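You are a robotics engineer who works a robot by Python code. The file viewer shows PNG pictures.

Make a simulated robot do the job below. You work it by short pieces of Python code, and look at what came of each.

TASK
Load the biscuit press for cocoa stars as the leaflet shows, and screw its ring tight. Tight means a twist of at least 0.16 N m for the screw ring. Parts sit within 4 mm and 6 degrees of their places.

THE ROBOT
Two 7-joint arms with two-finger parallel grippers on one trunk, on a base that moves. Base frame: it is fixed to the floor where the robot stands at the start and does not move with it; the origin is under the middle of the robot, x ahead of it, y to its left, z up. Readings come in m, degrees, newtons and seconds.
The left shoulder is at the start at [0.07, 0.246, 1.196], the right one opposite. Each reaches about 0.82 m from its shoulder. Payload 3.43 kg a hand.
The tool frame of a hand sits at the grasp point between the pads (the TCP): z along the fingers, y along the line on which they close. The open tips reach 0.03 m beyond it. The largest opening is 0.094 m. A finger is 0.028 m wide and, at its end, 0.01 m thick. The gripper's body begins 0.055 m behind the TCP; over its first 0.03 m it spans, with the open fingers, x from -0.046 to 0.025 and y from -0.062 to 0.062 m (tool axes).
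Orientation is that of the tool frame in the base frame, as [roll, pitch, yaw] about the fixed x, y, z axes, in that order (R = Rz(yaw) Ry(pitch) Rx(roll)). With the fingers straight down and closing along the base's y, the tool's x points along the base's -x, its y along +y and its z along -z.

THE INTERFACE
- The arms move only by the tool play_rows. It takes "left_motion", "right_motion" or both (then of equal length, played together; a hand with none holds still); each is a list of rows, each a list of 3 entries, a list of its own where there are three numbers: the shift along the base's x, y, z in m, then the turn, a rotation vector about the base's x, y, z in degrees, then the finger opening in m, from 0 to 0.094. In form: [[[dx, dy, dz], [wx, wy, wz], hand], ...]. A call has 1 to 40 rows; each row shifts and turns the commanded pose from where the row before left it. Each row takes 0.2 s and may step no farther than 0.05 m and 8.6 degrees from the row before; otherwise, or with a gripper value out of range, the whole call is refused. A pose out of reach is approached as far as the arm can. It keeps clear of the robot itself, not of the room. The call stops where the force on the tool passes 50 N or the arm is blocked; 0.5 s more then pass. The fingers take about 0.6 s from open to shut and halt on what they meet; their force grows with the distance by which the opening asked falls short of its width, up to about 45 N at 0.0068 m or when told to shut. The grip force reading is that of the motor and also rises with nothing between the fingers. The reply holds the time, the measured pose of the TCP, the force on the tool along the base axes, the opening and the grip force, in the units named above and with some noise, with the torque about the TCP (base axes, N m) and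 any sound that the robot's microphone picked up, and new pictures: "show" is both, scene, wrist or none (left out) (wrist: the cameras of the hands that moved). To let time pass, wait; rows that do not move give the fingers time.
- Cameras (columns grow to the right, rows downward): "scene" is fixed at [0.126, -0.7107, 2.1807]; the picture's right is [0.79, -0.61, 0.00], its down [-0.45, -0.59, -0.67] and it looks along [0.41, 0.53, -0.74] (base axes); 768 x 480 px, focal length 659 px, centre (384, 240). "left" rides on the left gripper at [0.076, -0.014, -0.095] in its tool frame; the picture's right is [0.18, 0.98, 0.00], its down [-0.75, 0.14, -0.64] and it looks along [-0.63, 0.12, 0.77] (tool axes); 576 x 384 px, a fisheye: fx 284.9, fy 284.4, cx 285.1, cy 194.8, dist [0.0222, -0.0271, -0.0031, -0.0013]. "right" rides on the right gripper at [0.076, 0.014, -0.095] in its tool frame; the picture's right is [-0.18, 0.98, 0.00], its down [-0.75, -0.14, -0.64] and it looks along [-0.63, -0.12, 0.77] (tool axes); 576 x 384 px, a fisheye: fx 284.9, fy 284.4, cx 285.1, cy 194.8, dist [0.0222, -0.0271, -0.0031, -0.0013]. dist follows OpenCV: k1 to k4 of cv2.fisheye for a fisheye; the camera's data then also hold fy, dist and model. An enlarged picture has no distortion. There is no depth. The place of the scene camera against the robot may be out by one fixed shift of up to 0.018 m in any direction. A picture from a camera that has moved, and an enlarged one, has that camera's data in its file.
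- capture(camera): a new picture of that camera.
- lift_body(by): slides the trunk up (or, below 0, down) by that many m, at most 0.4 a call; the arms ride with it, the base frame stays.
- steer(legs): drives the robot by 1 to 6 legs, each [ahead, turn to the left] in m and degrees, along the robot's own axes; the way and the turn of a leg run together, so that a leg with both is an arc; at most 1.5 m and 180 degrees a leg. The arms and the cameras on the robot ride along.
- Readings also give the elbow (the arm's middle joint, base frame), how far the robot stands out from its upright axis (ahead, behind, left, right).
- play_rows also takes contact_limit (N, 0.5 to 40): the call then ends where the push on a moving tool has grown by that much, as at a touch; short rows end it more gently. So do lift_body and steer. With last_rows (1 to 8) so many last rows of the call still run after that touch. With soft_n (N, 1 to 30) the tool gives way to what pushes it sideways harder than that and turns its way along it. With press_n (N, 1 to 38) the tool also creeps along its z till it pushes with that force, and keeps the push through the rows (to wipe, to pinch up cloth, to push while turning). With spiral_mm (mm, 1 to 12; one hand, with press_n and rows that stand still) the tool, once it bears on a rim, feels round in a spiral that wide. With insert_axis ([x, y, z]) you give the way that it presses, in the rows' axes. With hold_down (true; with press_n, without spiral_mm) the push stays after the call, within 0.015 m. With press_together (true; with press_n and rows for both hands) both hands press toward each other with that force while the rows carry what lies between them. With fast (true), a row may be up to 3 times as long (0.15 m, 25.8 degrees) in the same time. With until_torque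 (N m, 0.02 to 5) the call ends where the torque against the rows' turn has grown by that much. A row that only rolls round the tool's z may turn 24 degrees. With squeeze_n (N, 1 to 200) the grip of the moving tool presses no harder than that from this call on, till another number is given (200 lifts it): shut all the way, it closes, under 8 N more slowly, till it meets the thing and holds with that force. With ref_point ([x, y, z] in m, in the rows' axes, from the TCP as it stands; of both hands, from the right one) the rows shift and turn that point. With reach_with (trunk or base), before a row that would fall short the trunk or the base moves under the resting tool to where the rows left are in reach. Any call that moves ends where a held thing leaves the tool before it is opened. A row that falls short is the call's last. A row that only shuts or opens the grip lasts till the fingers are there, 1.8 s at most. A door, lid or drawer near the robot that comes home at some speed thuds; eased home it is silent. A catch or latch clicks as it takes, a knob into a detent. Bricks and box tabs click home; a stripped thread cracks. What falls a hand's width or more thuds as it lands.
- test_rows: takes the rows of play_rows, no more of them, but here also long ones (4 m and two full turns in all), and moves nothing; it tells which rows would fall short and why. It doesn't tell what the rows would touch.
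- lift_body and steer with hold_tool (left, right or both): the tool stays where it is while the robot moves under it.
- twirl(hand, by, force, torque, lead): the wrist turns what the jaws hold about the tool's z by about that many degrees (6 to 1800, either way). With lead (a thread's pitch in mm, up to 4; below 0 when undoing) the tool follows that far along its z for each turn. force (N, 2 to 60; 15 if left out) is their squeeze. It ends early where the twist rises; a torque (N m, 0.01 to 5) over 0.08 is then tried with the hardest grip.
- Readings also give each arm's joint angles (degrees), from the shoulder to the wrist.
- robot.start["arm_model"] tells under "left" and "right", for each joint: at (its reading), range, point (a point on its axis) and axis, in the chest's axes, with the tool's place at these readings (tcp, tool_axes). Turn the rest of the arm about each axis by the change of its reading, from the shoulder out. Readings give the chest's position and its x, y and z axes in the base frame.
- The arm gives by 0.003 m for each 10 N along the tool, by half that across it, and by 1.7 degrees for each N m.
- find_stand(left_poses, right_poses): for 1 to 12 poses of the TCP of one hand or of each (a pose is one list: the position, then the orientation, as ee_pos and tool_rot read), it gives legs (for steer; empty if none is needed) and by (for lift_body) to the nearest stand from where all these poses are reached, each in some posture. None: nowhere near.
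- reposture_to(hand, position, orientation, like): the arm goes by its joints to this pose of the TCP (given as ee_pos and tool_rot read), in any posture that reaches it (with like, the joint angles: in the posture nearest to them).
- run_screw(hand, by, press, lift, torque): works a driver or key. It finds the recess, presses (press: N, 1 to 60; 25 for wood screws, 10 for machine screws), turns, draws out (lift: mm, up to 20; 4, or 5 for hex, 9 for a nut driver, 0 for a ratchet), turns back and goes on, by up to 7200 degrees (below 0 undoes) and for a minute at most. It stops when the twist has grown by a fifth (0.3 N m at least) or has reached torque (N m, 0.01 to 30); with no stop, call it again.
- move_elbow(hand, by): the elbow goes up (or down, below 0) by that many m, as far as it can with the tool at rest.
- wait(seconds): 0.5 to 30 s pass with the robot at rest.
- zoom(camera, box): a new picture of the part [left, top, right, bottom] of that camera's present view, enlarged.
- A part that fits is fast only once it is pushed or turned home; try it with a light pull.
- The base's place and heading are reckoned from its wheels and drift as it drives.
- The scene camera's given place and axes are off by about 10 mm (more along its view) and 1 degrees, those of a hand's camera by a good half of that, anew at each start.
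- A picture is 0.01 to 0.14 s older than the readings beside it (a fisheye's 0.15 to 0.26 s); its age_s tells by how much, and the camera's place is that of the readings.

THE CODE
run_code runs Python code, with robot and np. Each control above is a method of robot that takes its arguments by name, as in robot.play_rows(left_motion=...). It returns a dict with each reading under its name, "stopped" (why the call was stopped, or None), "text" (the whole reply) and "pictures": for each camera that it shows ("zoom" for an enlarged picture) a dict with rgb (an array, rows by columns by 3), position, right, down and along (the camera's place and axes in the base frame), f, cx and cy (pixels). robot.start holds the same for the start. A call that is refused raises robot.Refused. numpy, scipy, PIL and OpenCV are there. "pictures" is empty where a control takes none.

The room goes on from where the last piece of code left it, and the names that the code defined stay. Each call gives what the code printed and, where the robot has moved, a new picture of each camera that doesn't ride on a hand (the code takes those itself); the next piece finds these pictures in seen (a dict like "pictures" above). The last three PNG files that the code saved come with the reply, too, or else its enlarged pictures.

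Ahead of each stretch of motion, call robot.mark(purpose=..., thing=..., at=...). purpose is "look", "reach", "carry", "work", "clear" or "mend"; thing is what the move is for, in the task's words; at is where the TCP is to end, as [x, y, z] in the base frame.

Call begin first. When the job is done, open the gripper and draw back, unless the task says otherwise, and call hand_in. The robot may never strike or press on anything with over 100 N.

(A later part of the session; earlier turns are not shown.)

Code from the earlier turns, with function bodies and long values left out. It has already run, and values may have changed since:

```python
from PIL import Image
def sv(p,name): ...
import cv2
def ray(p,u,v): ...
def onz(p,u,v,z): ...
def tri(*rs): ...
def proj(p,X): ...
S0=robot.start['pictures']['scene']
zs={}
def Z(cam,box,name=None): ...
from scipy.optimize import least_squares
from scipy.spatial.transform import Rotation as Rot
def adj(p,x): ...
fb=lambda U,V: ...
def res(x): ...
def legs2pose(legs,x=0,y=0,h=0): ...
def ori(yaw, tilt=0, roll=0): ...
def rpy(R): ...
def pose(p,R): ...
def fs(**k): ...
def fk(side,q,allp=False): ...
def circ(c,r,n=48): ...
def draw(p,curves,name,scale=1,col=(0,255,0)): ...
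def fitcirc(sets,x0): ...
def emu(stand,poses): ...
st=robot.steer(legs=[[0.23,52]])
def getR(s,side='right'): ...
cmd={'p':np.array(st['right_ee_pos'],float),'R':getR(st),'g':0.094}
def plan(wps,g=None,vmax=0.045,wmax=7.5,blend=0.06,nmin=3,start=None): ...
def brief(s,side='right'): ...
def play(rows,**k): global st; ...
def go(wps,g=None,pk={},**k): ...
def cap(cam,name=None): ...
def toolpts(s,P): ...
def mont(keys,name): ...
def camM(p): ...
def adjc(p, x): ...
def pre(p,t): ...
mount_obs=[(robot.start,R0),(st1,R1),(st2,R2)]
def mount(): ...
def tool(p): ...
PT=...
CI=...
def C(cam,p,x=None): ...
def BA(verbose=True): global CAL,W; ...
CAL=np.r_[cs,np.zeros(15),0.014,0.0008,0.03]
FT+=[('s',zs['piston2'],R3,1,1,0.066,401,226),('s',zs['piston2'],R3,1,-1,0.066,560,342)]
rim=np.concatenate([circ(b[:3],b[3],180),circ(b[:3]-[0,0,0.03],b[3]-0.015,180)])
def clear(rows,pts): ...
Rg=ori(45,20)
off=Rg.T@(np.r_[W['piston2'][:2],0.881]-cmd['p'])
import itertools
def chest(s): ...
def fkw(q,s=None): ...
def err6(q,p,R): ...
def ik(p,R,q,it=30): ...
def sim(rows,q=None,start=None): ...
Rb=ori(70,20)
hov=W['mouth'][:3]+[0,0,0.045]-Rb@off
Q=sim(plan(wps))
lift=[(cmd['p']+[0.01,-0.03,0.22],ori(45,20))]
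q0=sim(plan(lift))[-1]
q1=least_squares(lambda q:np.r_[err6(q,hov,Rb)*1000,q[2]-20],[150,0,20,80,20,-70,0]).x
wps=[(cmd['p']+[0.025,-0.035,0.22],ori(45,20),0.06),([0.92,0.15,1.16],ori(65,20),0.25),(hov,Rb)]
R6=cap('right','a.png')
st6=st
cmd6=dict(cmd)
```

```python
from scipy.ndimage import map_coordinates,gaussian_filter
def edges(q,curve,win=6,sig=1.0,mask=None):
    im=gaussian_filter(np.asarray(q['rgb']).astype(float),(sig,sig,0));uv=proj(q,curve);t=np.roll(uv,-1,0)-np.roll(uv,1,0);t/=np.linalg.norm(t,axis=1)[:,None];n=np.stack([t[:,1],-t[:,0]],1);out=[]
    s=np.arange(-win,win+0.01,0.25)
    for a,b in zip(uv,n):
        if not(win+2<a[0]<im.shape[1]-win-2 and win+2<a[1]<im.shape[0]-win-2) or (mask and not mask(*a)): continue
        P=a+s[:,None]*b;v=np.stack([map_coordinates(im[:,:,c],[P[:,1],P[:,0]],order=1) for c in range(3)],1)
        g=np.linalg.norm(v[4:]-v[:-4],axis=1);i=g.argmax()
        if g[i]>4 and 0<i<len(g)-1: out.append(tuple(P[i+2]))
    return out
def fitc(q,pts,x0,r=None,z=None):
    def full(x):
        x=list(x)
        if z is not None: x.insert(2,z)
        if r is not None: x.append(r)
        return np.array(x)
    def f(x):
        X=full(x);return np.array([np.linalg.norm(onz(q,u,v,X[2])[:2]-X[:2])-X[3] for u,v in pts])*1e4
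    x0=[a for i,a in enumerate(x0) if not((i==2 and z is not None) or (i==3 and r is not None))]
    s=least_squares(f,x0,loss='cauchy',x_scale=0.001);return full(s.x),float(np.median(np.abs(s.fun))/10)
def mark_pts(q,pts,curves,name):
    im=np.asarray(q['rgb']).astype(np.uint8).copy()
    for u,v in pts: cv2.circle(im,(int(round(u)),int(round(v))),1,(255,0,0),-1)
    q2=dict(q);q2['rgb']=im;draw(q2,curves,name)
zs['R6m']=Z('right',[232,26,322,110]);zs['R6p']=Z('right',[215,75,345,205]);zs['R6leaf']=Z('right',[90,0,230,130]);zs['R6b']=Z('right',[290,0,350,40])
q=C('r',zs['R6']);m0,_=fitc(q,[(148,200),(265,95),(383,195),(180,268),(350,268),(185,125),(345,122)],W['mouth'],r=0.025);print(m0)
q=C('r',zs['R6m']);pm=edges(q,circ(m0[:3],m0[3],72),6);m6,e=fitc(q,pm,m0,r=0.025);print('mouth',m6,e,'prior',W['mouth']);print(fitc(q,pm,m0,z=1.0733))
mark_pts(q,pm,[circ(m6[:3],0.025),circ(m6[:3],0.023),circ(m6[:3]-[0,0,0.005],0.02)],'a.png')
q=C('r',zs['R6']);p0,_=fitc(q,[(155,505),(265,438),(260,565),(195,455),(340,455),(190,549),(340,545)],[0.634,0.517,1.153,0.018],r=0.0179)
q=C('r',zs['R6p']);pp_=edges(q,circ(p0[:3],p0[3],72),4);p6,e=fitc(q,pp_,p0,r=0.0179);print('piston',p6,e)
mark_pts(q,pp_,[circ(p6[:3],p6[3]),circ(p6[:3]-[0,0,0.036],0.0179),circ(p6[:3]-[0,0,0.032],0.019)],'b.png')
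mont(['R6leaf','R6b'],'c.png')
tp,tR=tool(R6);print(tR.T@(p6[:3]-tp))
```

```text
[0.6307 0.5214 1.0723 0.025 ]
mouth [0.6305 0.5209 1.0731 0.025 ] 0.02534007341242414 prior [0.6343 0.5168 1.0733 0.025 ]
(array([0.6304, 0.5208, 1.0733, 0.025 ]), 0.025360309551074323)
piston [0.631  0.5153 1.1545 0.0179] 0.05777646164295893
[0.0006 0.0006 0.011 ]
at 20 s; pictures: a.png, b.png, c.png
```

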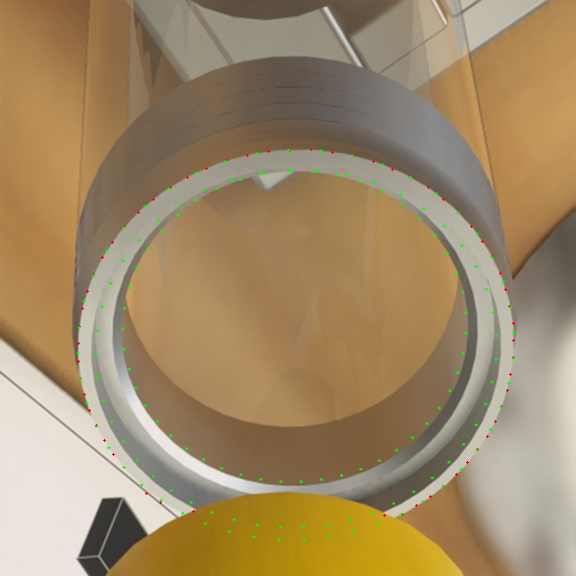

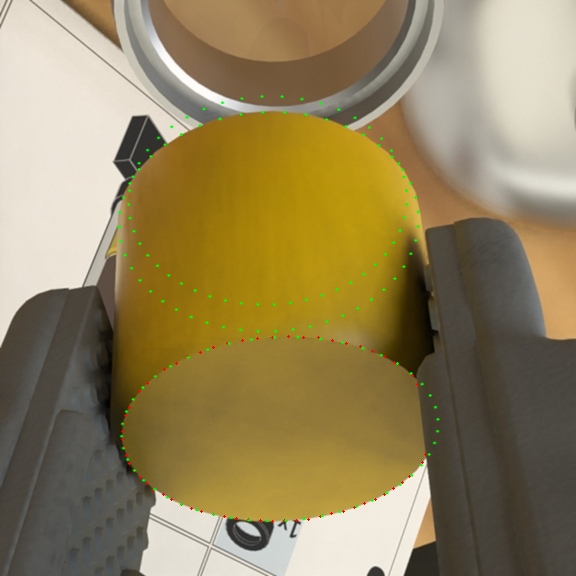

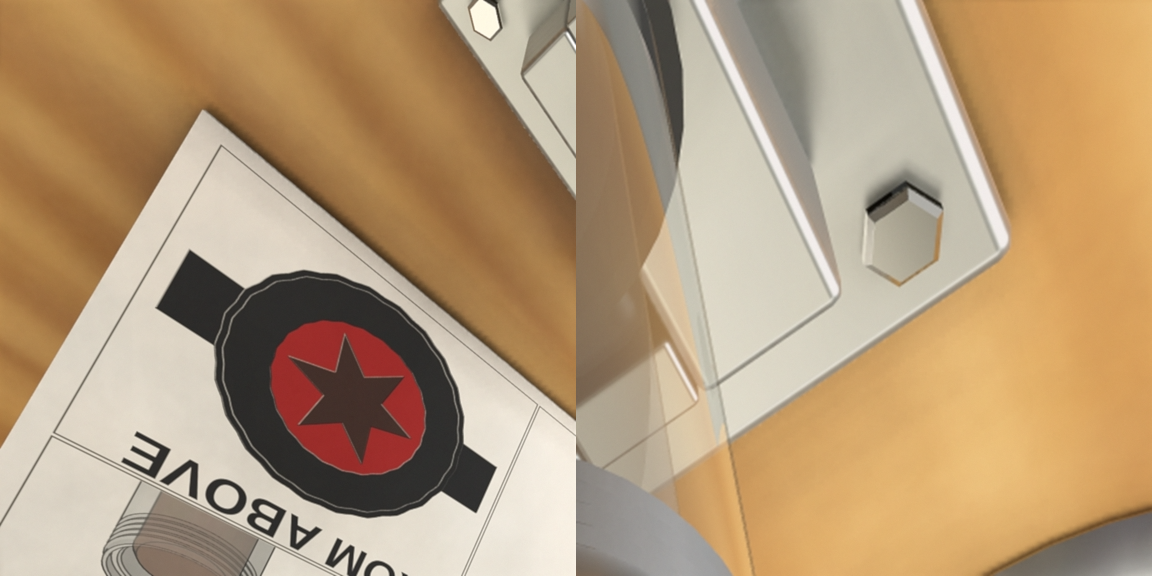

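```python
def key(p): return tuple(np.round(p['position'],4))
POFF={}
def C(cam,p,x=None,po=None):
    x=CAL if x is None else x;po=POFF if po is None else po
    if cam=='s': return adj(p,x[0:6])
    q=adjc(p,x[6:12] if cam[0]=='l' else x[12:18])
    if key(p) in po: q=adj(q,po[key(p)])
    return pre(q,x[18:21]) if cam.endswith('0') else q
def toolc(p,po=None):
    po=POFF if po is None else po
    return tool(adj(p,po[key(p)]) if key(p) in po else p)
TIES=[]
def BA(verbose=True):
    global CAL,W,POFF
    pn,cn=list(PT),list(CI)
    ks=sorted({key(o[1]) for n in pn for o in PT[n] if o[0]!='s'}|{key(o[1]) for n in cn for o in CI[n][1] if o[0]!='s'})
    def unpack(x):
        i=24;w={};po={}
        for n in pn: w[n]=x[i:i+3];i+=3
        for n in cn: w[n]=x[i:i+4];i+=4
        for k in ks: po[k]=x[i:i+6];i+=6
        return w,po
    def res(x,rep=False):
        w,po=unpack(x)
        r=[camM(S0).T@x[0:3]/[0.013,0.013,0.03],x[3:6]/np.radians(0.7),x[6:9]/0.004,x[9:12]/np.radians(0.5),x[12:15]/0.004,x[15:18]/np.radians(0.5),x[18:20]/0.005,[x[20]/0.01],(x[21:24]-[0.014,0.0008,0.03])/[0.0005,0.0005,0.0005]]+[po[k]/np.r_[[0.0012]*3,[0.0015]*3] for k in ks];lab=['prior%d'%i for i in range(len(r))]
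        cache={}
        def cc(cam,p):
            if id(p) not in cache: cache[id(p)]=C(cam,p,x,po)
            return cache[id(p)]
        def sig(cam,q,X):
            d=abs((X-q['position'])@q['along']);return np.hypot(1.0*d/q['f'] if q['f']>700 or cam!='s' else 0.4*d/q['f'],0.00015)
        for n in pn:
            X=w[n]
            for cam,p,u,v in PT[n]:
                q=cc(cam,p);o,d=ray(q,u,v);e=(X-o)-d*((X-o)@d);r.append(e/sig(cam,q,X));lab.append(n+cam)
        for n in cn:
            X=w[n]
            for cam,p,pts in CI[n][1]:
                q=cc(cam,p);a=np.array(pts,float);D=q['along']+((a[:,:1]-q['cx'])*q['right']+(a[:,1:]-q['cy'])*q['down'])/q['f'];P=q['position']+D*((X[2]-q['position'][2])/D[:,2:])
                r.append((np.linalg.norm(P[:,:2]-X[:2],axis=1)-X[3])/sig(cam,q,X[:3])*min(1,np.sqrt(20/len(pts))));lab.append(n+cam)
        for cam,p,ref,sx,sy,g,u,v in FT:
            tp,tR=toolc(ref,po);X=tp+tR@np.array([sx*x[21],sy*(g/2+x[22]),x[23]]);q=cc(cam,p);o,d=ray(q,u,v);r.append(((X-o)-d*((X-o)@d))/(sig(cam,q,X)*1.7));lab.append('tip'+cam)
        for i,f in enumerate(TIES): r.append(np.atleast_1d(f(w,po)));lab.append('tie%d'%i)
        if rep: print([(l_,round(float(np.linalg.norm(a)),1)) for l_,a in zip(lab,r) if np.linalg.norm(a)>1.8])
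        return np.concatenate(r)
    x0=np.r_[CAL,np.concatenate([W[n] if n in W else tri(*[ray(C(c,p),u,v) for c,p,u,v in PT[n]])[0] for n in pn]),np.concatenate([W.get(n,CI[n][0]) for n in cn]),np.concatenate([POFF.get(k,np.zeros(6)) for k in ks])]
    so=least_squares(res,x0,x_scale=0.01,loss='soft_l1',f_scale=2,max_nfev=8);x=so.x;CAL=x[:24].copy();sd=np.sqrt(np.diag(np.linalg.inv(so.jac.T@so.jac)))
    W,POFF=unpack(x);SD,_=unpack(sd)
    print('cost',so.cost,len(so.fun));res(x,True)
    for i in range(3):print(1000*x[6*i:6*i+3],np.degrees(x[6*i+3:6*i+6]),'+-',1000*sd[6*i:6*i+3],np.degrees(sd[6*i+3:6*i+6]))
    print(x[18:24])
    for k in ks: print(np.array(k),np.round(1000*POFF[k],1))
    for n in W:
        if verbose or n in cn: print(n,W[n],np.round(1000*SD[n],2))
PT['leaf'].append(('r',zs['R6leaf'],221,146));PT['b3'].append(('r',zs['R6leaf'],485,20));PT['h3'].append(('r',zs['R6leaf'],521,76))
PT['b2'].append(('r',zs['R6b'],327,242));PT['h2'].append(('r',zs['R6b'],263,297))
def autoc(cam,p,c,win=3,n=48,mask=None):
    q=C(cam,p);pts=edges(q,circ(c[:3],c[3],n),win,mask=mask);c2,e=fitc(q,pts,c,z=c[2]);pts=edges(q,circ(c2[:3],c2[3],n),2.5,mask=mask);c2,e=fitc(q,pts,c2,z=c[2])
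    pts=[a for a in pts if abs(np.linalg.norm(onz(q,*a,c2[2])[:2]-c2[:2])-c2[3])<max(3*e/1000,5e-5)];print(cam,c2,round(e,3),len(pts));return (cam,p,pts)
def refine(n,i,win=3):
    cam,p,pts=CI[n][1][i];c,_=fitc(C(cam,p),pts,W[n],z=W[n][2]);CI[n][1][i]=autoc(cam,p,c,win)
for n,i in (('mouth',0),('piston',0),('piston',1),('piston2',0),('piston2',1),('piston2',2),('fun',0),('fun',1)): refine(n,i)
CI['mouth'][1].append(autoc('r',zs['R6m'],m6))
CI['pheld']=(p6,[autoc('r',zs['R6p'],p6)])
TIES=[lambda w,po:(w['piston'][2:]-w['piston2'][2:])/0.00002,lambda w,po:(w['piston'][3]-w['pheld'][3])/0.00002,
      lambda w,po:(toolc(R6,po)[1].T@(w['pheld'][:3]-toolc(R6,po)[0]))[1]/0.0002,
      lambda w,po:np.array([w['b1'][2]-w['b2'][2],w['b1'][2]-w['b3'][2],w['h1'][2]-w['h2'][2],w['h1'][2]-w['h3'][2],w['t1'][2]-w['t2'][2],w['t1'][2]-w['t3'][2],w['red'][2]-w['blue'][2],w['red'][2]-w['g1'][2],w['red'][2]-w['g2'][2],w['k1'][2]-w['k2'][2]])/0.0004]
MT,MM=mount();print(MT)
import time;t=time.time();BA();print(time.time()-t)
```

```text
s [0.6338 0.5173 1.0733 0.0247] 0.045 39
r [ 0.7867 -0.2781  0.9145  0.018 ] 0.027 36
s [ 0.7872 -0.2782  0.9145  0.0181] 0.088 35
r [ 0.7251 -0.2573  0.9159  0.0176] 0.025 33
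s [ 0.7229 -0.2569  0.9159  0.018 ] 0.053 31
r [ 0.7238 -0.2567  0.9159  0.018 ] 0.044 43
r [ 0.7676 -0.468   0.9134  0.0296] 0.045 33
s [ 0.7679 -0.4677  0.9134  0.0295] 0.056 39
r [0.6305 0.5209 1.0731 0.025 ] 0.029 35
r [0.631  0.5153 1.1545 0.0179] 0.054 38
[ 0.077   0.0149 -0.0959]
cost 372.2629222033521 659
[('prior12', 2.9), ('b3r', 1.9), ('leafr', 2.0), ('t1r', 2.4), ('pistonr', 3.8), ('pistons', 4.4), ('mouths', 3.1), ('mouthr', 8.3), ('piston2r', 5.5), ('piston2s', 4.0), ('piston2r', 2.1), ('pheldr', 3.8), ('tips', 2.4), ('tips', 3.2), ('tips', 2.5), ('tie0', 110.9), ('tie2', 2.4), ('tie3', 7.7)]
[ 12.2154  29.2404 -36.486 ] [ 0.1637  0.5952 -0.3603] +- [2.9738 2.7091 2.8239] [0.0953 0.1043 0.1169]
[1.269  1.9529 4.0057] [-0.3539  0.3403 -0.0621] +- [2.1122 1.87   1.9399] [0.1615 0.193  0.1542]
[ 4.6013  1.6263 -1.6402] [ 0.0035 -0.6076 -0.2115] +- [0.3569 0.4861 0.8837] [0.1037 0.1249 0.0926]
[-0.0011  0.0017  0.0019  0.0138  0.0014  0.0297]
[0.2539 0.6078 1.3125] [ 0.   0.3 -0.2 -0.1  0.   0.1]
[ 0.3694 -0.5154  1.3201] [ 0.1  0.   0.1  0.  -0.1  0. ]
[0.4393 0.2662 1.3133] [-0.1 -0.  -0.   0.   0.1  0. ]
[0.5803 0.4185 1.2284] [ 2.7 -1.9 -0.6 -0.8 -1.  -0.4]
[ 0.6381 -0.3258  0.9894] [-0.   0.6 -0.4  0.   0.1  0.1]
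[ 0.7107 -0.2894  1.1142] [ 0.5  0.2 -0.1  0.2 -0.1  0.1]
[ 0.7109 -0.2769  1.0241] [-1.4  0.7  0.7  0.1  0.1  0. ]
[0.8328 0.0761 1.3188] [-0.2  0.5  0.3  0.5  0.1  0.2]
b1 [0.5997 0.4548 0.8907] [1.4  1.43 1.51]
b2 [0.5948 0.5793 0.8913] [1.57 1.66 1.56]
b3 [0.6738 0.4583 0.8906] [1.4  1.44 1.52]
b4 [0.67   0.5816 0.8905] [1.7  1.73 1.66]
h1 [0.6078 0.4685 0.9209] [1.41 1.44 1.46]
h2 [0.6031 0.5669 0.9207] [1.54 1.6  1.49]
h3 [0.6653 0.4703 0.9212] [1.4  1.42 1.46]
leaf [0.7868 0.4304 0.8912] [1.4  1.43 1.54]
neck1 [0.7834 0.2473 0.9351] [1.1  1.11 1.63]
k1 [ 0.8858 -0.5689  0.8832] [1.42 1.2  1.58]
k1t [ 0.8859 -0.5687  0.9375] [1.4  1.2  1.51]
k2 [ 0.8808 -0.3991  0.8822] [1.4  1.1  1.73]
t1 [ 0.9331 -0.3185  0.8885] [1.23 0.91 1.45]
t2 [ 0.9394 -0.0887  0.8866] [1.17 1.   1.44]
t3 [ 1.0812 -0.3207  0.8901] [1.51 1.15 1.62]
g1 [ 0.9735 -0.2646  0.9027] [1.27 0.92 1.4 ]
g2 [ 0.9685 -0.2945  0.9018] [1.34 0.93 1.48]
blue [ 0.9721 -0.13    0.9031] [1.1  0.93 1.36]
red [ 0.975  -0.2083  0.9031] [1.2  0.97 1.36]
ring [0.5393 0.2809 0.897 ] [1.2  1.28 1.63]
fun [ 0.7677 -0.468   0.9138  0.0295] [1.11 0.94 1.36 0.09]
piston [ 0.7873 -0.2782  0.9136  0.0179] [0.94 0.77 1.33 0.07]
mouth [0.6336 0.5175 1.0733 0.0249] [1.39 1.39 1.27 0.07]
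piston2 [ 0.7234 -0.2569  0.9158  0.0179] [0.84 0.76 1.19 0.07]
pheld [0.634  0.5129 1.1539 0.0179] [1.4  1.4  1.28 0.07]
1.6282377243041992
at 20 s; pictures: none, as the robot has not moved
```

```python
_ls=least_squares
def BA2(verbose=False):
    global least_squares
    least_squares=lambda f,x0,**k:_ls(f,x0,x_scale='jac',method='lm',max_nfev=4000)
    try: BA(verbose)
    finally: least_squares=_ls
t=time.time();BA2(True);print(time.time()-t)
print('offset',W['mouth'][:3]-W['pheld'][:3])
```

```text
cost 41.75169606622562 659
[('t1s', 1.9), ('t1r', 1.8), ('tips', 2.5), ('tips', 2.5)]
[ 19.1157  24.1074 -32.2574] [ 0.208   0.864  -0.0715] +- [2.7492 2.367  2.5845] [0.0891 0.0979 0.0934]
[3.3699 2.6064 2.4061] [ 0.0113  0.5789 -0.1049] +- [1.9065 1.6897 1.744 ] [0.1545 0.1765 0.1432]
[ 3.867   1.8858 -0.4017] [ 0.2433 -0.2106 -0.2753] +- [0.2896 0.4517 0.7699] [0.0975 0.1019 0.0802]
[ 0.0004 -0.0027  0.0035  0.0137  0.0012  0.0299]
[0.2539 0.6078 1.3125] [ 0.4  0.6 -0.3  0.  -0.3  0.1]
[ 0.3694 -0.5154  1.3201] [ 0.5 -0.4  0.  -0.4 -0.2 -0.6]
[0.4393 0.2662 1.3133] [-0.5  0.3  0.3  0.4  0.2  0.2]
[0.5803 0.4185 1.2284] [ 0.3 -1.4  0.  -1.1 -0.5  0.2]
[ 0.6381 -0.3258  0.9894] [-0.7 -0.6 -1.4  0.1  0.2 -0. ]
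[ 0.7107 -0.2894  1.1142] [ 1.3 -0.3  0.1 -0.   0.3 -0.2]
[ 0.7109 -0.2769  1.0241] [-1.2  0.8  0.8 -0.  -0.2 -0.1]
[0.8328 0.0761 1.3188] [-0.1  1.   0.5  0.7  0.2  0.5]
b1 [0.5959 0.4551 0.8914] [1.07 1.2  1.37]
b2 [0.5908 0.5798 0.8916] [1.18 1.39 1.41]
b3 [0.6701 0.4587 0.8914] [1.07 1.19 1.38]
b4 [0.6652 0.5824 0.891 ] [1.32 1.47 1.52]
h1 [0.604  0.469  0.9215] [1.07 1.21 1.33]
h2 [0.5992 0.5672 0.9214] [1.15 1.34 1.36]
h3 [0.6617 0.471  0.9216] [1.06 1.18 1.33]
leaf [0.7834 0.4315 0.8911] [1.09 1.17 1.39]
neck1 [0.7812 0.2485 0.9342] [0.89 0.95 1.52]
k1 [ 0.8886 -0.5691  0.8803] [1.21 1.13 1.33]
k1t [ 0.8889 -0.569   0.9345] [1.18 1.11 1.26]
k2 [ 0.882  -0.3991  0.8803] [1.18 0.98 1.38]
t1 [ 0.9345 -0.3177  0.8861] [1.04 0.83 1.21]
t2 [ 0.9389 -0.088   0.8859] [0.98 0.88 1.21]
t3 [ 1.0835 -0.3191  0.8863] [1.3  1.02 1.25]
g1 [ 0.9744 -0.2636  0.9007] [1.13 0.82 1.22]
g2 [ 0.9688 -0.2937  0.9005] [1.12 0.83 1.21]
blue [ 0.9725 -0.1286  0.9007] [0.98 0.82 1.19]
red [ 0.9761 -0.2071  0.9007] [1.05 0.87 1.18]
ring [0.5363 0.2807 0.8976] [0.96 1.12 1.53]
fun [ 0.7696 -0.4684  0.9117  0.0296] [0.94 0.88 1.1  0.08]
piston [ 0.7879 -0.2783  0.913   0.0181] [0.78 0.7  1.01 0.06]
mouth [0.6305 0.5187 1.0735 0.0248] [1.02 1.14 1.16 0.06]
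piston2 [ 0.7243 -0.2567  0.913   0.0181] [0.73 0.69 1.01 0.06]
pheld [0.6325 0.5153 1.1526 0.0181] [1.02 1.14 1.18 0.06]
2.0254502296447754
offset [-0.002   0.0034 -0.0791]
at 20 s; pictures: none, as the robot has not moved
```

```python
d=W['mouth'][:3]-W['pheld'][:3]+[0,0,0.0325+0.004]
tg=cmd['p']+d
robot.mark(purpose='carry',thing='yellow piston',at=list(map(float,tg-[0,0,0.016])))
go([(tg,None)],vmax=0.02)
R7=cap('right');st7=st;mount_obs.append((st7,R7));cmd7=dict(cmd)
zs['R7']=Z('right',[210,55,350,200])
q=C('r',zs['R7'])
pg=np.r_[W['pheld'][:3]+d,W['pheld'][3]]
def fitauto(q,c,win=12,mask=None,n=96):
    for w_ in (win,5,2.5):
        pts=edges(q,circ(c[:3],c[3],n),w_,mask=mask);c,e=fitc(q,pts,c,r=c[3])
    return c,e,pts
p7,e1,a=fitauto(q,pg);m7,e2,b_=fitauto(q,np.r_[W['mouth'][:3]+p7[:3]-pg[:3],W['mouth'][3]],7)
print(p7,e1,m7,e2,m7-p7)
mark_pts(q,a+b_,[circ(p7[:3],p7[3]),circ(m7[:3],m7[3]),circ(p7[:3]-[0,0,0.0325],p7[3])],'a.png')
```

```text
t 21.1 stop None 
 pos [0.6288, 0.5144, 1.1224] rot [-180.0, 19.9, -110.1] F [0.3, 0.3, -0.4] M [0.02, 0.0, -0.02] gap 0.0375 16.6 
 q [151.4, -11.2, 12.1, 87.2, 19.1, -49.6, 8.6] elbow [0.4851, 0.1708, 1.4316] chest [0.1975, 0.098, 1.1958]
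  right joints allow a turn about the tool's z of [30.0, -230.0]
 cmd [0.6298 0.5147 1.1213] err mm [-1.0107 -0.2709  1.1343] deg [-0.0939  0.0343 -0.1   ]
[0.6318 0.5208 1.1105 0.0181] 0.04429500758137278 [0.6324 0.5223 1.073  0.0248] 0.07723518804631477 [ 0.0007  0.0014 -0.0374  0.0067]
at 21 s; pictures: scene, a.png
```

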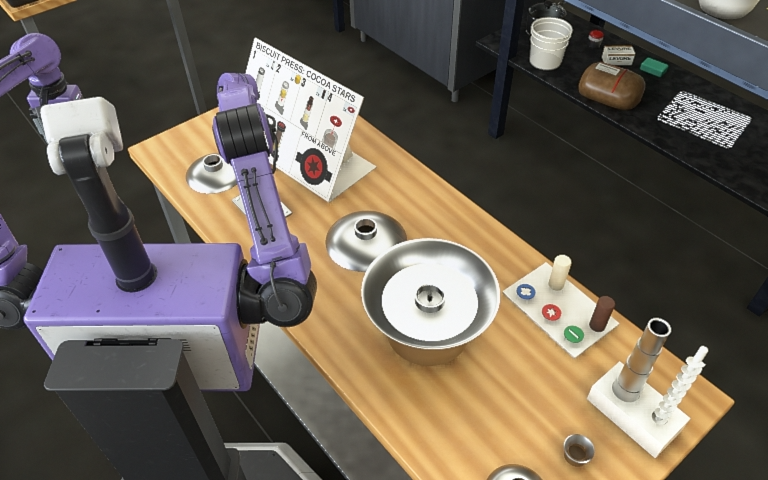

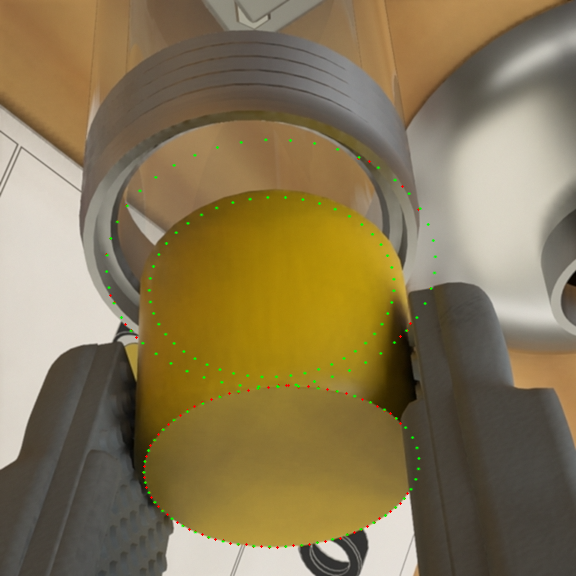

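```python
RM=W['mouth'][3]
m7,_=fitc(q,[(93,235),(255,111),(418,222),(125,160),(385,155),(110,300)],W['mouth'],r=RM)
m7,e2,b_=fitauto(q,m7,5)
print(p7,m7,e2,m7-p7)
mark_pts(q,a+b_,[circ(p7[:3],p7[3]),circ(m7[:3],m7[3]),circ(p7[:3]-[0,0,0.0325],p7[3])],'a.png')
q6=C('r',zs['R6m'],po={});print('m6 raw',fitauto(q6,W['mouth']+[0,0.001,0,0],8)[:2])
for s_,p,c in ((st6,R6,cmd6),(st7,R7,cmd7)):
    tp,tR=tool(p);print(1000*(tp-c['p']),Rot.from_matrix(tR@c['R'].T).as_rotvec(degrees=True),1000*(fkw(s_['right_joint angles'],s_)[0]-c['p']),p['age_s'])
for i in range(3):
    p=cap('right');print(p['position'],p['along'],p['age_s']);time.sleep(0.2)
```

```text
[0.6318 0.5208 1.1105 0.0181] [0.6325 0.5195 1.0707 0.0248] 0.09307869676490436 [ 0.0008 -0.0014 -0.0397  0.0067]
m6 raw (array([0.6302, 0.5202, 1.0736, 0.0248]), 0.016965733279424022)
[-1.176   0.6819  0.8317] [ 0.0455  0.0627 -0.267 ] [-2.1195 -0.039   1.3134] 0.203
[0.4198 1.4336 1.1597] [ 0.0179  0.045  -0.2065] [-1.8755  0.7348  2.5342] 0.194
[0.58   0.4226 1.1862] [ 0.4057  0.7625 -0.504 ] 0.194
[0.58   0.4226 1.1862] [ 0.4057  0.7625 -0.504 ] 0.194
[0.58   0.4226 1.1862] [ 0.4057  0.7625 -0.504 ] 0.194
at 21 s; pictures: a.png
```

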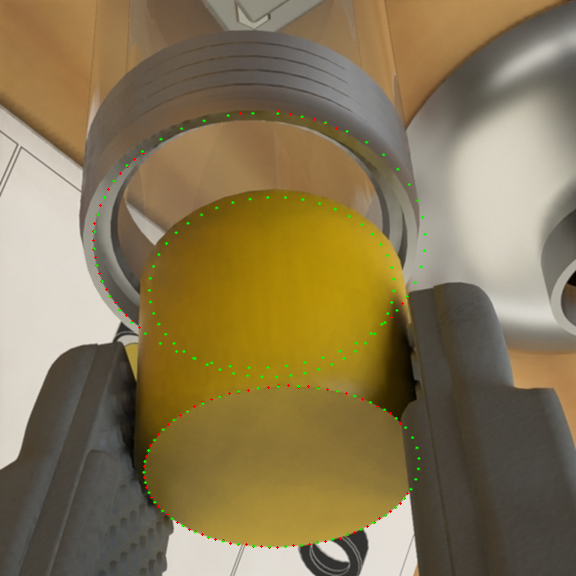

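```python
zs['R7m']=Z('right',[222,62,318,140])
def big(p,name,s=1.75,gam=1.0):
    im=np.asarray(p['rgb']).astype(np.uint8);im=cv2.resize(im,None,fx=s,fy=s,interpolation=cv2.INTER_CUBIC)
    lab=cv2.cvtColor(im,cv2.COLOR_RGB2LAB);lab[:,:,0]=cv2.createCLAHE(3,(6,6)).apply(lab[:,:,0]);Image.fromarray(cv2.cvtColor(lab,cv2.COLOR_LAB2RGB)).save(name)
big(zs['R7m'],'a.png',2);big(zs['R6m'],'b.png',2)
```

```text
at 21 s; pictures: a.png, b.png
```

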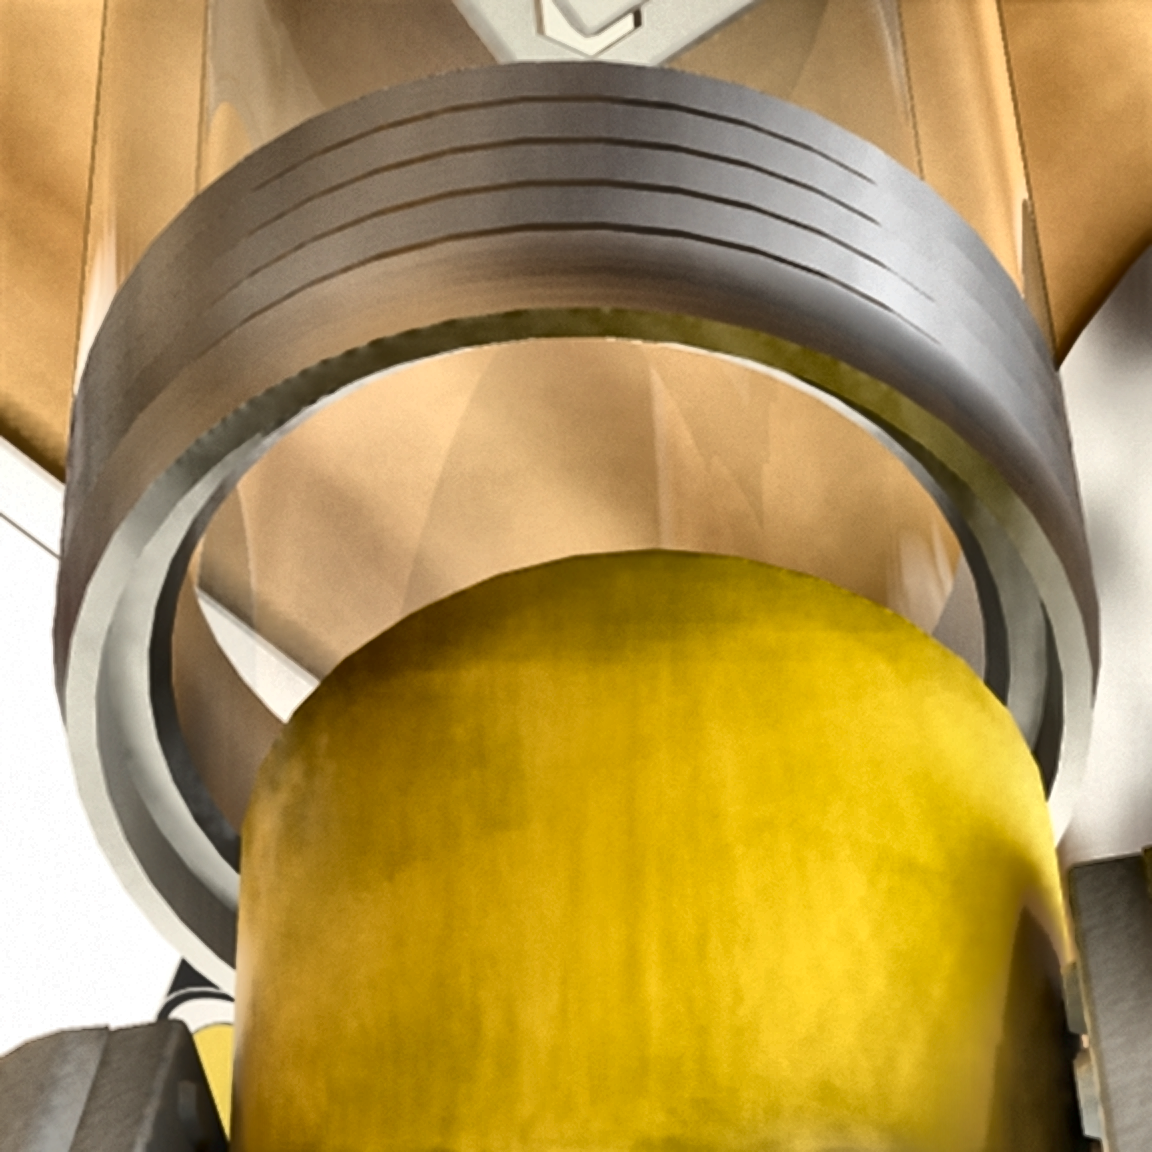

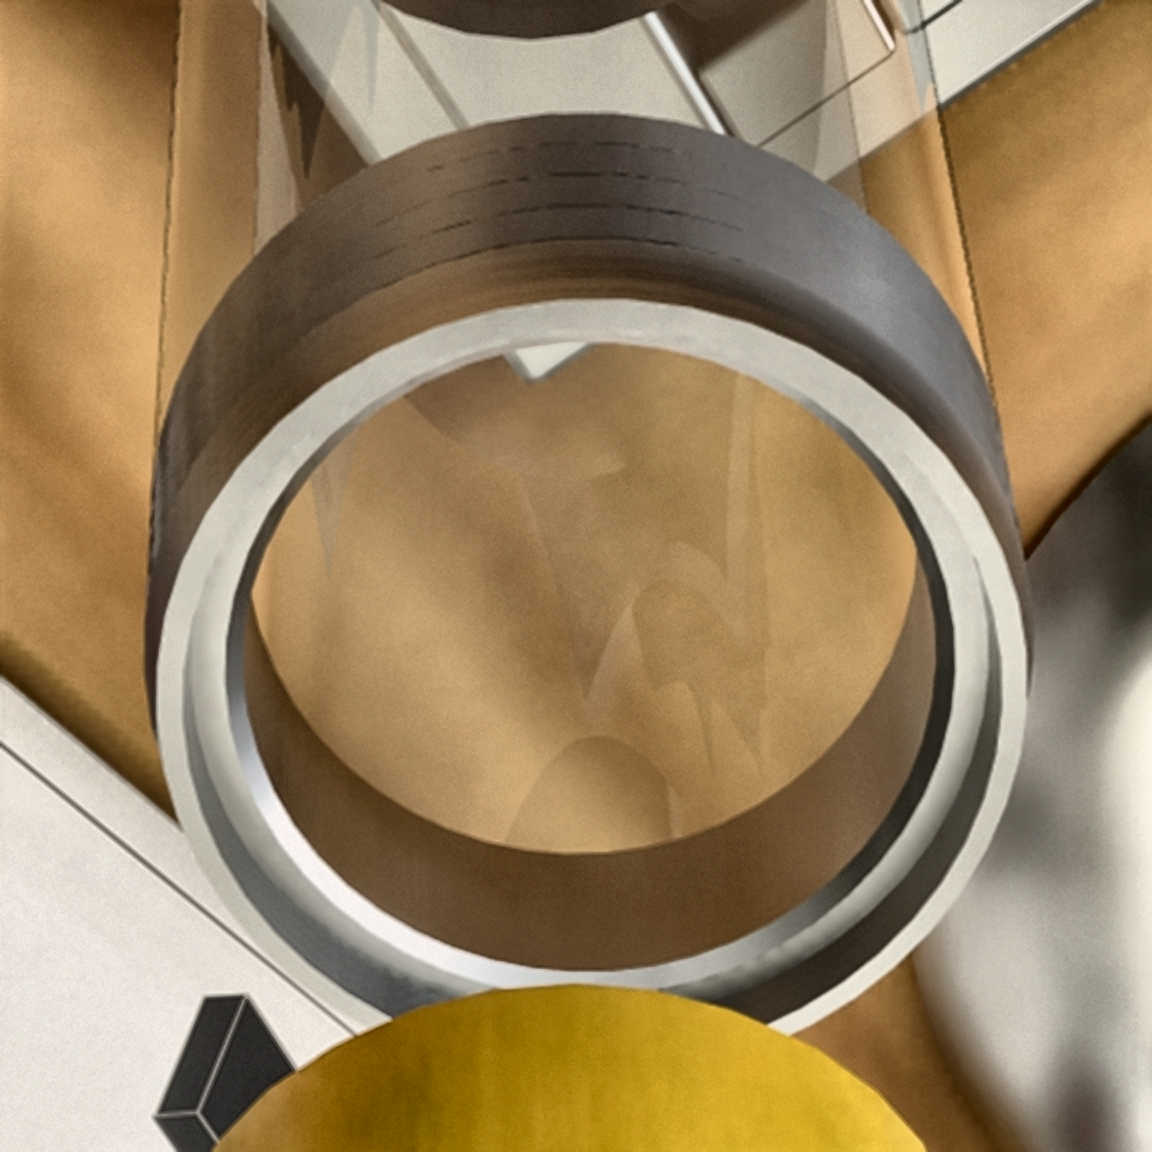

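```python
h=lambda L:[((u+0.5)/2-0.5,(v+0.5)/2-0.5) for u,v in L]
q=C('r',zs['R7m'])
m7,e=fitc(q,h([(66,700),(580,308),(1092,690),(190,445),(330,360),(870,372),(1020,500),(100,860),(200,978),(100,565)]),W['mouth'],r=RM);print(m7,e)
m7,e2,b_=fitauto(q,m7,3)
print(p7,m7,e2,m7-p7)
mark_pts(q,b_,[circ(m7[:3],m7[3])],'a.png')
q6=C('r',zs['R6m']);m6=W['mouth']
def coax(q,pts,c):
    s=least_squares(lambda x:np.array([np.linalg.norm(onz(q,u,v,x[0])[:2]-c[:2])-x[1] for u,v in pts])*1e3,[c[2]-0.003,0.02],x_scale=0.001);return round(1000*(s.x[0]-c[2]),2),round(1000*s.x[1],2),np.round(s.fun,2)
print('rim inner',coax(q6,h([(184,700),(999,660),(300,965),(880,945)]),m6))
print('ledge inner',coax(q6,h([(224,680),(956,655),(350,930),(800,940)]),m6))
print('bore',coax(q6,h([(246,660),(935,640),(590,971),(400,922)]),m6))
print('thread end',coax(q6,h([(590,112),(300,212),(870,215),(190,365),(975,375)]),m6))
print('piston width',[np.linalg.norm(np.cross(ray(q,*a_)[1][:2]/np.linalg.norm(ray(q,*a_)[1][:2]),(p7[:2]-q['position'][:2]))) for a_ in h([(238,900),(231,1140),(1060,880),(1072,960)])])
```

```text
[0.6331 0.5177 1.0719 0.0248] 0.060664391254365915
[0.6318 0.5208 1.1105 0.0181] [0.6333 0.518  1.0714 0.0248] 0.021671977278064913 [ 0.0015 -0.0028 -0.0391  0.0067]
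rim inner (np.float64(0.11), np.float64(23.24), array([-0.05,  0.02,  0.38, -0.35]))
ledge inner (np.float64(-2.68), np.float64(21.03), array([-0.02, -0.  ,  0.14, -0.12]))
bore (np.float64(-4.48), np.float64(19.9), array([-0.1 ,  0.11,  0.01, -0.02]))
thread end (np.float64(-17.36), np.float64(25.05), array([-0.09,  0.03,  0.16, -0.09, -0.01]))
piston width [np.float64(0.019365890958226405), np.float64(0.0192986400709802), np.float64(0.01950264431700289), np.float64(0.01951415530933818)]
at 21 s; pictures: a.png
```

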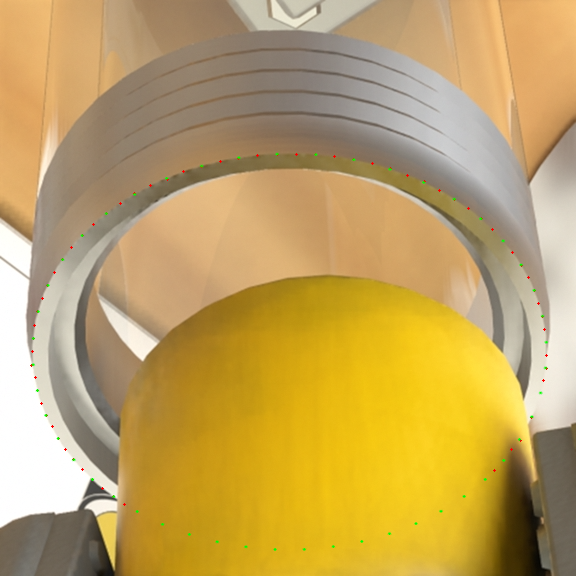

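```python
st=robot.wait(seconds=0.5);brief(st)
R8=cap('right');st8=st;mount_obs.append((st8,R8));cmd8=dict(cmd)
zs['R8m']=Z('right',[222,62,318,140]);zs['R8p']=Z('right',[215,75,345,205])
q=C('r',zs['R8p']);p8,e1,a=fitauto(q,np.r_[p7[:3]+R8['position']-R7['position'],p7[3]])
q=C('r',zs['R8m'])
def score(q,c,n=96):
    im=gaussian_filter(np.asarray(q['rgb']).astype(float).mean(2),1.0);gy,gx=np.gradient(im)
    def f(c):
        s=0
        for dz,r in ((0,RM),(0,0.0232),(-0.01736,0.02505),(-0.0028,0.021)):
            uv=proj(q,circ(np.array(c[:3])+[0,0,dz],r,n));t=np.roll(uv,-1,0)-np.roll(uv,1,0);t/=np.linalg.norm(t,axis=1)[:,None]
            g=map_coordinates(gx,uv.T[::-1],order=1)*t[:,1]-map_coordinates(gy,uv.T[::-1],order=1)*t[:,0];s+=np.minimum(np.abs(g),8).sum()
        return s
    return f
def findmouth(q,c,rng=0.003):
    from scipy.optimize import differential_evolution
    f=score(q,c);s=differential_evolution(lambda x:-f(x),[(a-rng,a+rng) for a in c[:3]],seed=1,popsize=40,tol=1e-3,maxiter=60,polish=False)
    return fitauto(q,np.r_[s.x,RM],2.5)
m8,e2,b_=findmouth(q,m7+p8-p7+[0,0,0.002,0])
print(p8,e1,m8,e2,m8-p8)
mark_pts(q,b_,[circ(m8[:3],m8[3])],'a.png')
tp,tR=tool(R8);print(1000*(tp-cmd['p']),Rot.from_matrix(tR@cmd['R'].T).as_rotvec(degrees=True))
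```

```text
t 21.6 stop None 
 pos [0.6288, 0.5144, 1.1223] rot [-180.0, 19.9, -110.2] F [-0.1, -0.1, -0.4] M [0.01, 0.0, -0.02] gap 0.0375 15.9 
 q [151.3, -11.2, 12.0, 87.2, 19.1, -49.6, 8.6] elbow [0.4851, 0.1708, 1.4316] chest [0.1975, 0.0981, 1.1958]
  left_mean force [-0.25, -0.08, 0.12]
  right_mean force [0.01, -0.14, -0.35]
[0.6318 0.5209 1.1104 0.0181] 0.03697402002880018 [0.633  0.518  1.0733 0.0248] 0.02373629564889762 [ 0.0012 -0.0028 -0.037   0.0067]
[0.4235 1.4064 1.1228] [ 0.0007  0.0553 -0.2158]
at 22 s; pictures: scene, a.png
```

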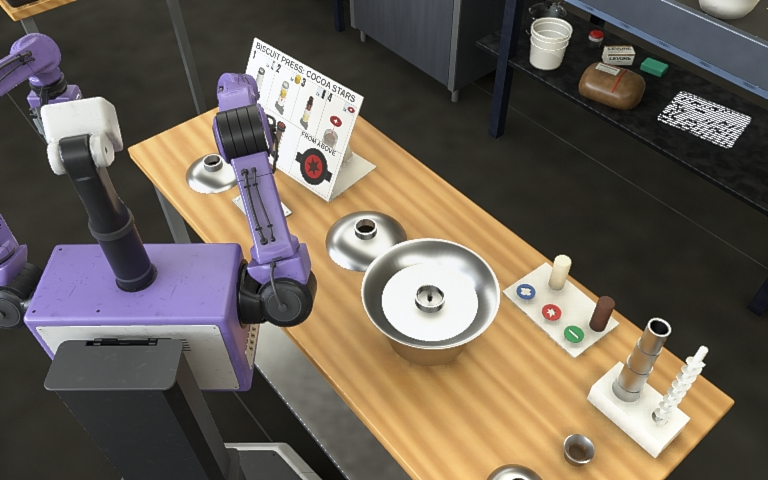

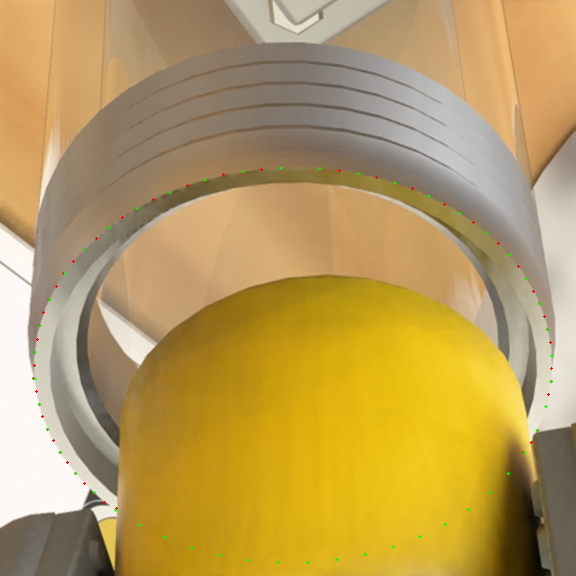

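```python
d=(m8-p8)[:3]
tg=cmd['p']+[d[0],d[1],-0.0145]
robot.mark(purpose='carry',thing='yellow piston',at=list(map(float,tg)))
Z3=[0,0,0]
rows=[[[float(d[0]*.6),float(d[1]*.6),-0.001],Z3,0.0],[[float(d[0]*.4),float(d[1]*.4),-0.0025],Z3,0.0]]+[[[0,0,-0.00275],Z3,0.0]]*4+[[Z3,Z3,0.0]]*2
play(rows,contact_limit=5)
R9=cap('right');st9=st;cmd9=dict(cmd);zs['R9m']=Z('right',[215,80,335,200])
q=C('r',zs['R9m']);p9,e1,a=fitauto(q,np.r_[p8[:3]+R9['position']-R8['position'],p8[3]]);m9,e2,b_=findmouth(q,m8)
print(p9,e1,m9,e2,m9-p9);mark_pts(q,a+b_,[circ(m9[:3],m9[3])],'a.png')
```

```text
t 23.4 stop None 
 pos [0.6311, 0.5117, 1.1074] rot [-180.0, 19.9, -110.1] F [0.3, -0.6, 0.5] M [0.0, -0.01, 0.02] gap 0.0375 15.9 
 q [150.4, -11.3, 11.9, 88.6, 18.4, -46.8, 7.4] elbow [0.4874, 0.1716, 1.4266] chest [0.1976, 0.098, 1.1958]
  left_mean force [0.06, -0.14, 0.07]
  right_mean force [-0.32, -0.07, -0.28]
  right joints allow a turn about the tool's z of [30.0, -230.0]
 cmd [0.631  0.5118 1.1068] err mm [ 0.1302 -0.1419  0.6343] deg [-0.0939  0.0343 -0.1   ]
[0.6318 0.5185 1.0946 0.0181] 0.030365174047530807 [0.6319 0.5179 1.0723 0.0248] 0.019336026777515974 [ 0.0002 -0.0005 -0.0223  0.0067]
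at 23 s; pictures: scene, a.png
```

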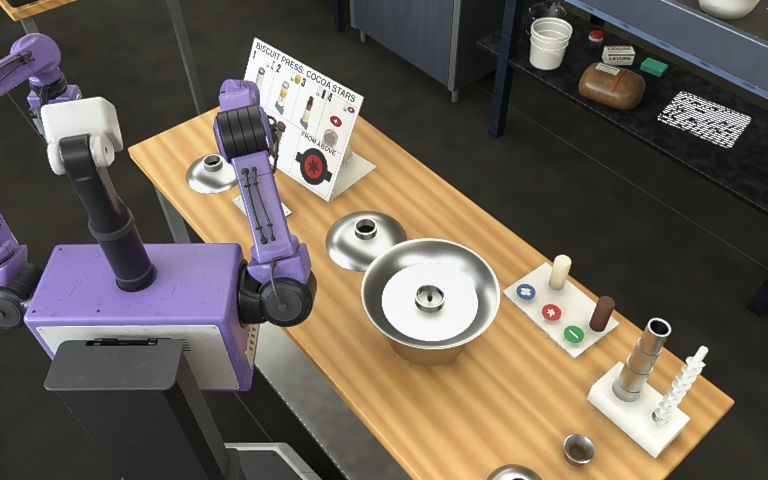

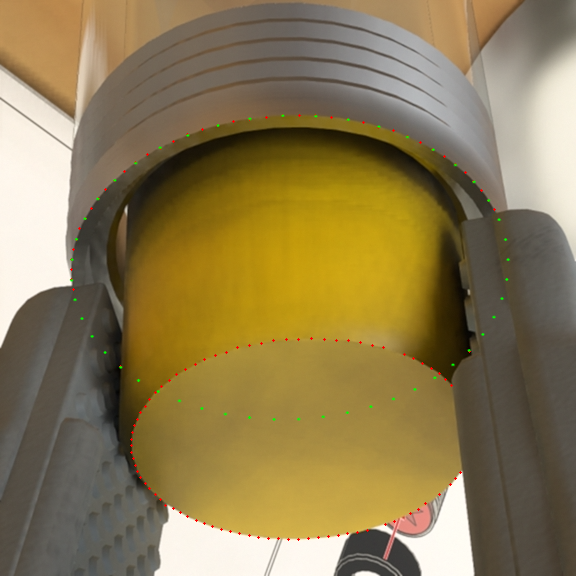

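```python
robot.mark(purpose='clear',thing='yellow piston',at=list(map(float,cmd['p'])))
play([[Z3,Z3,0.05],[Z3,Z3,0.05],[Z3,Z3,0.05]])
zs['L10']=Z('left',[0,50,100,155],'a.png');R10=cap('right','b.png');cmd10=dict(cmd);st10=st
zs['R10m']=Z('right',[215,80,335,200])
zs['tray2']=Z('scene',[500,275,628,355],'c.png')
```

```text
t 24.4 stop None 
 pos [0.631, 0.5118, 1.1072] rot [-180.0, 19.9, -110.1] F [0.1, 0.2, 0.3] M [0.03, -0.01, -0.01] gap 0.0496 0.1 
 q [150.3, -11.3, 11.9, 88.5, 18.4, -46.8, 7.4] elbow [0.4874, 0.1716, 1.4266] chest [0.1975, 0.098, 1.1958]
  left_mean force [-0.34, -0.27, 0.09]
  right_mean force [0.08, -0.08, -0.02]
  right joints allow a turn about the tool's z of [30.0, -230.0]
  heard thud
 cmd [0.631  0.5118 1.1068] err mm [ 0.0302 -0.0419  0.4343] deg [-0.0939  0.0343 -0.1   ]
at 24 s; pictures: scene, a.png, b.png, c.png
```

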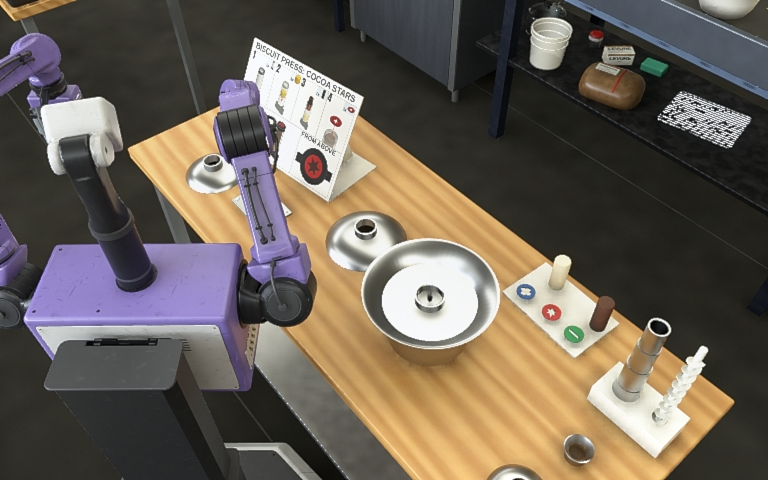

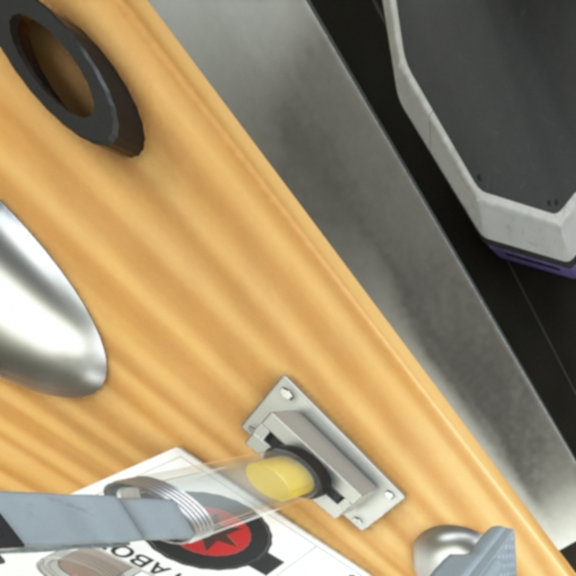

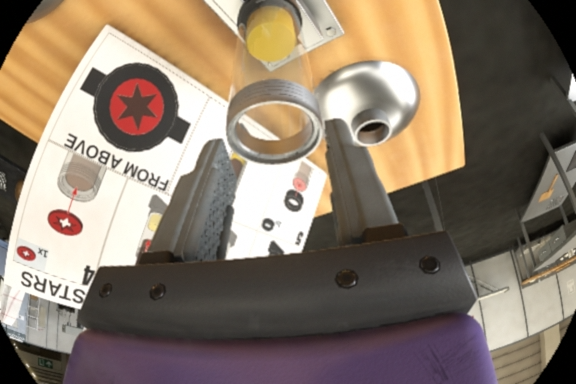

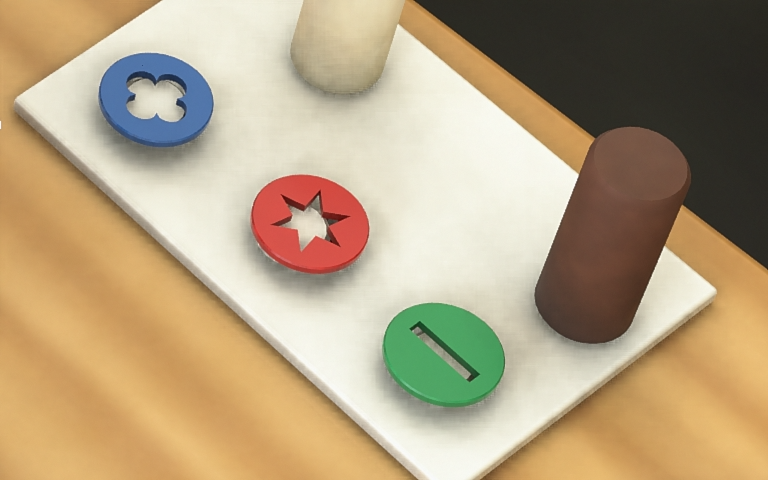

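```python
q=C('r',zs['R10m']);m10,e,_=findmouth(q,m9);tp,tR=tool(R10);print('mouth',m10,e,'by cmd',cmd['p']+cmd['R']@(tR.T@(m10[:3]-tp)))
T_=C('s',zs['tray2'])
zt=0.8861
db,e=fitc(T_,[(590,343),(560,334),(620,335),(542,317)],[1.045,-0.29,zt+0.001,0.018],z=zt+0.001);print(db,e)
for z_ in (0.975,0.98,0.985,0.99):
    dt,e=fitc(T_,[(594,155),(632,127),(686,170),(648,200),(612,186),(668,140)],[1.045,-0.29,z_,0.017],z=z_);print(dt,e,fitc(C('r',zs['R1t']),[(77,268),(68,279),(30,258),(50,222),(5,184)],dt,z=z_,r=dt[3]))
Rd=ori(-25,22);dg=np.array([1.045,-0.292,0.972])-Rd[:,2]*0.022
for mid,ym in itertools.product([(0.86,0.2),(0.93,0.17)],(20,40,55)):
    wps=[(cmd['p']+[0.0,-0.02,0.05],None,0.03),([*mid,1.15],ori(ym,21),0.25),(dg+[-0.02,0.01,0.11],Rd,0.06),(dg+[-0.005,0.002,0.045],Rd)]
    rows=plan(wps,0.066);print(mid,ym,len(rows),round(clear(rows,rim).min(),3),robot.test_rows(right_motion=rows+[[[0.005,-0.002,-0.045],Z3,0.066]])['text'][:150])
```

```text
mouth [0.6319 0.5178 1.0728 0.0248] 0.014947000227883214 by cmd [0.6328 0.516  1.0731]
[ 1.0383 -0.2921  0.8871  0.0179] 0.036899790364071025
[ 1.04   -0.2916  0.975   0.0163] 0.056422150348423364 (array([ 1.0413, -0.2922,  0.975 ,  0.0163]), 5.305675945984963)
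[ 1.0361 -0.2933  0.98    0.0163] 0.05640957483837861 (array([ 1.0361, -0.2928,  0.98  ,  0.0163]), 0.25354942336707625)
[ 1.0323 -0.2949  0.985   0.0162] 0.05639461815046265 (array([ 1.0316, -0.2896,  0.985 ,  0.0162]), 0.850629051753201)
[ 1.0285 -0.2966  0.99    0.0161] 0.05637745376187512 (array([ 1.0297, -0.2922,  0.99  ,  0.0161]), 6.7086550924058725)
(0.86, 0.2) 20 25 0.078 every row is in reach
(0.86, 0.2) 40 25 0.083 every row is in reach
(0.86, 0.2) 55 25 0.081 every row is in reach
(0.93, 0.17) 20 25 0.106 every row is in reach
(0.93, 0.17) 40 25 0.108 every row is in reach
(0.93, 0.17) 55 27 0.104 every row is in reach
at 24 s; pictures: scene
```

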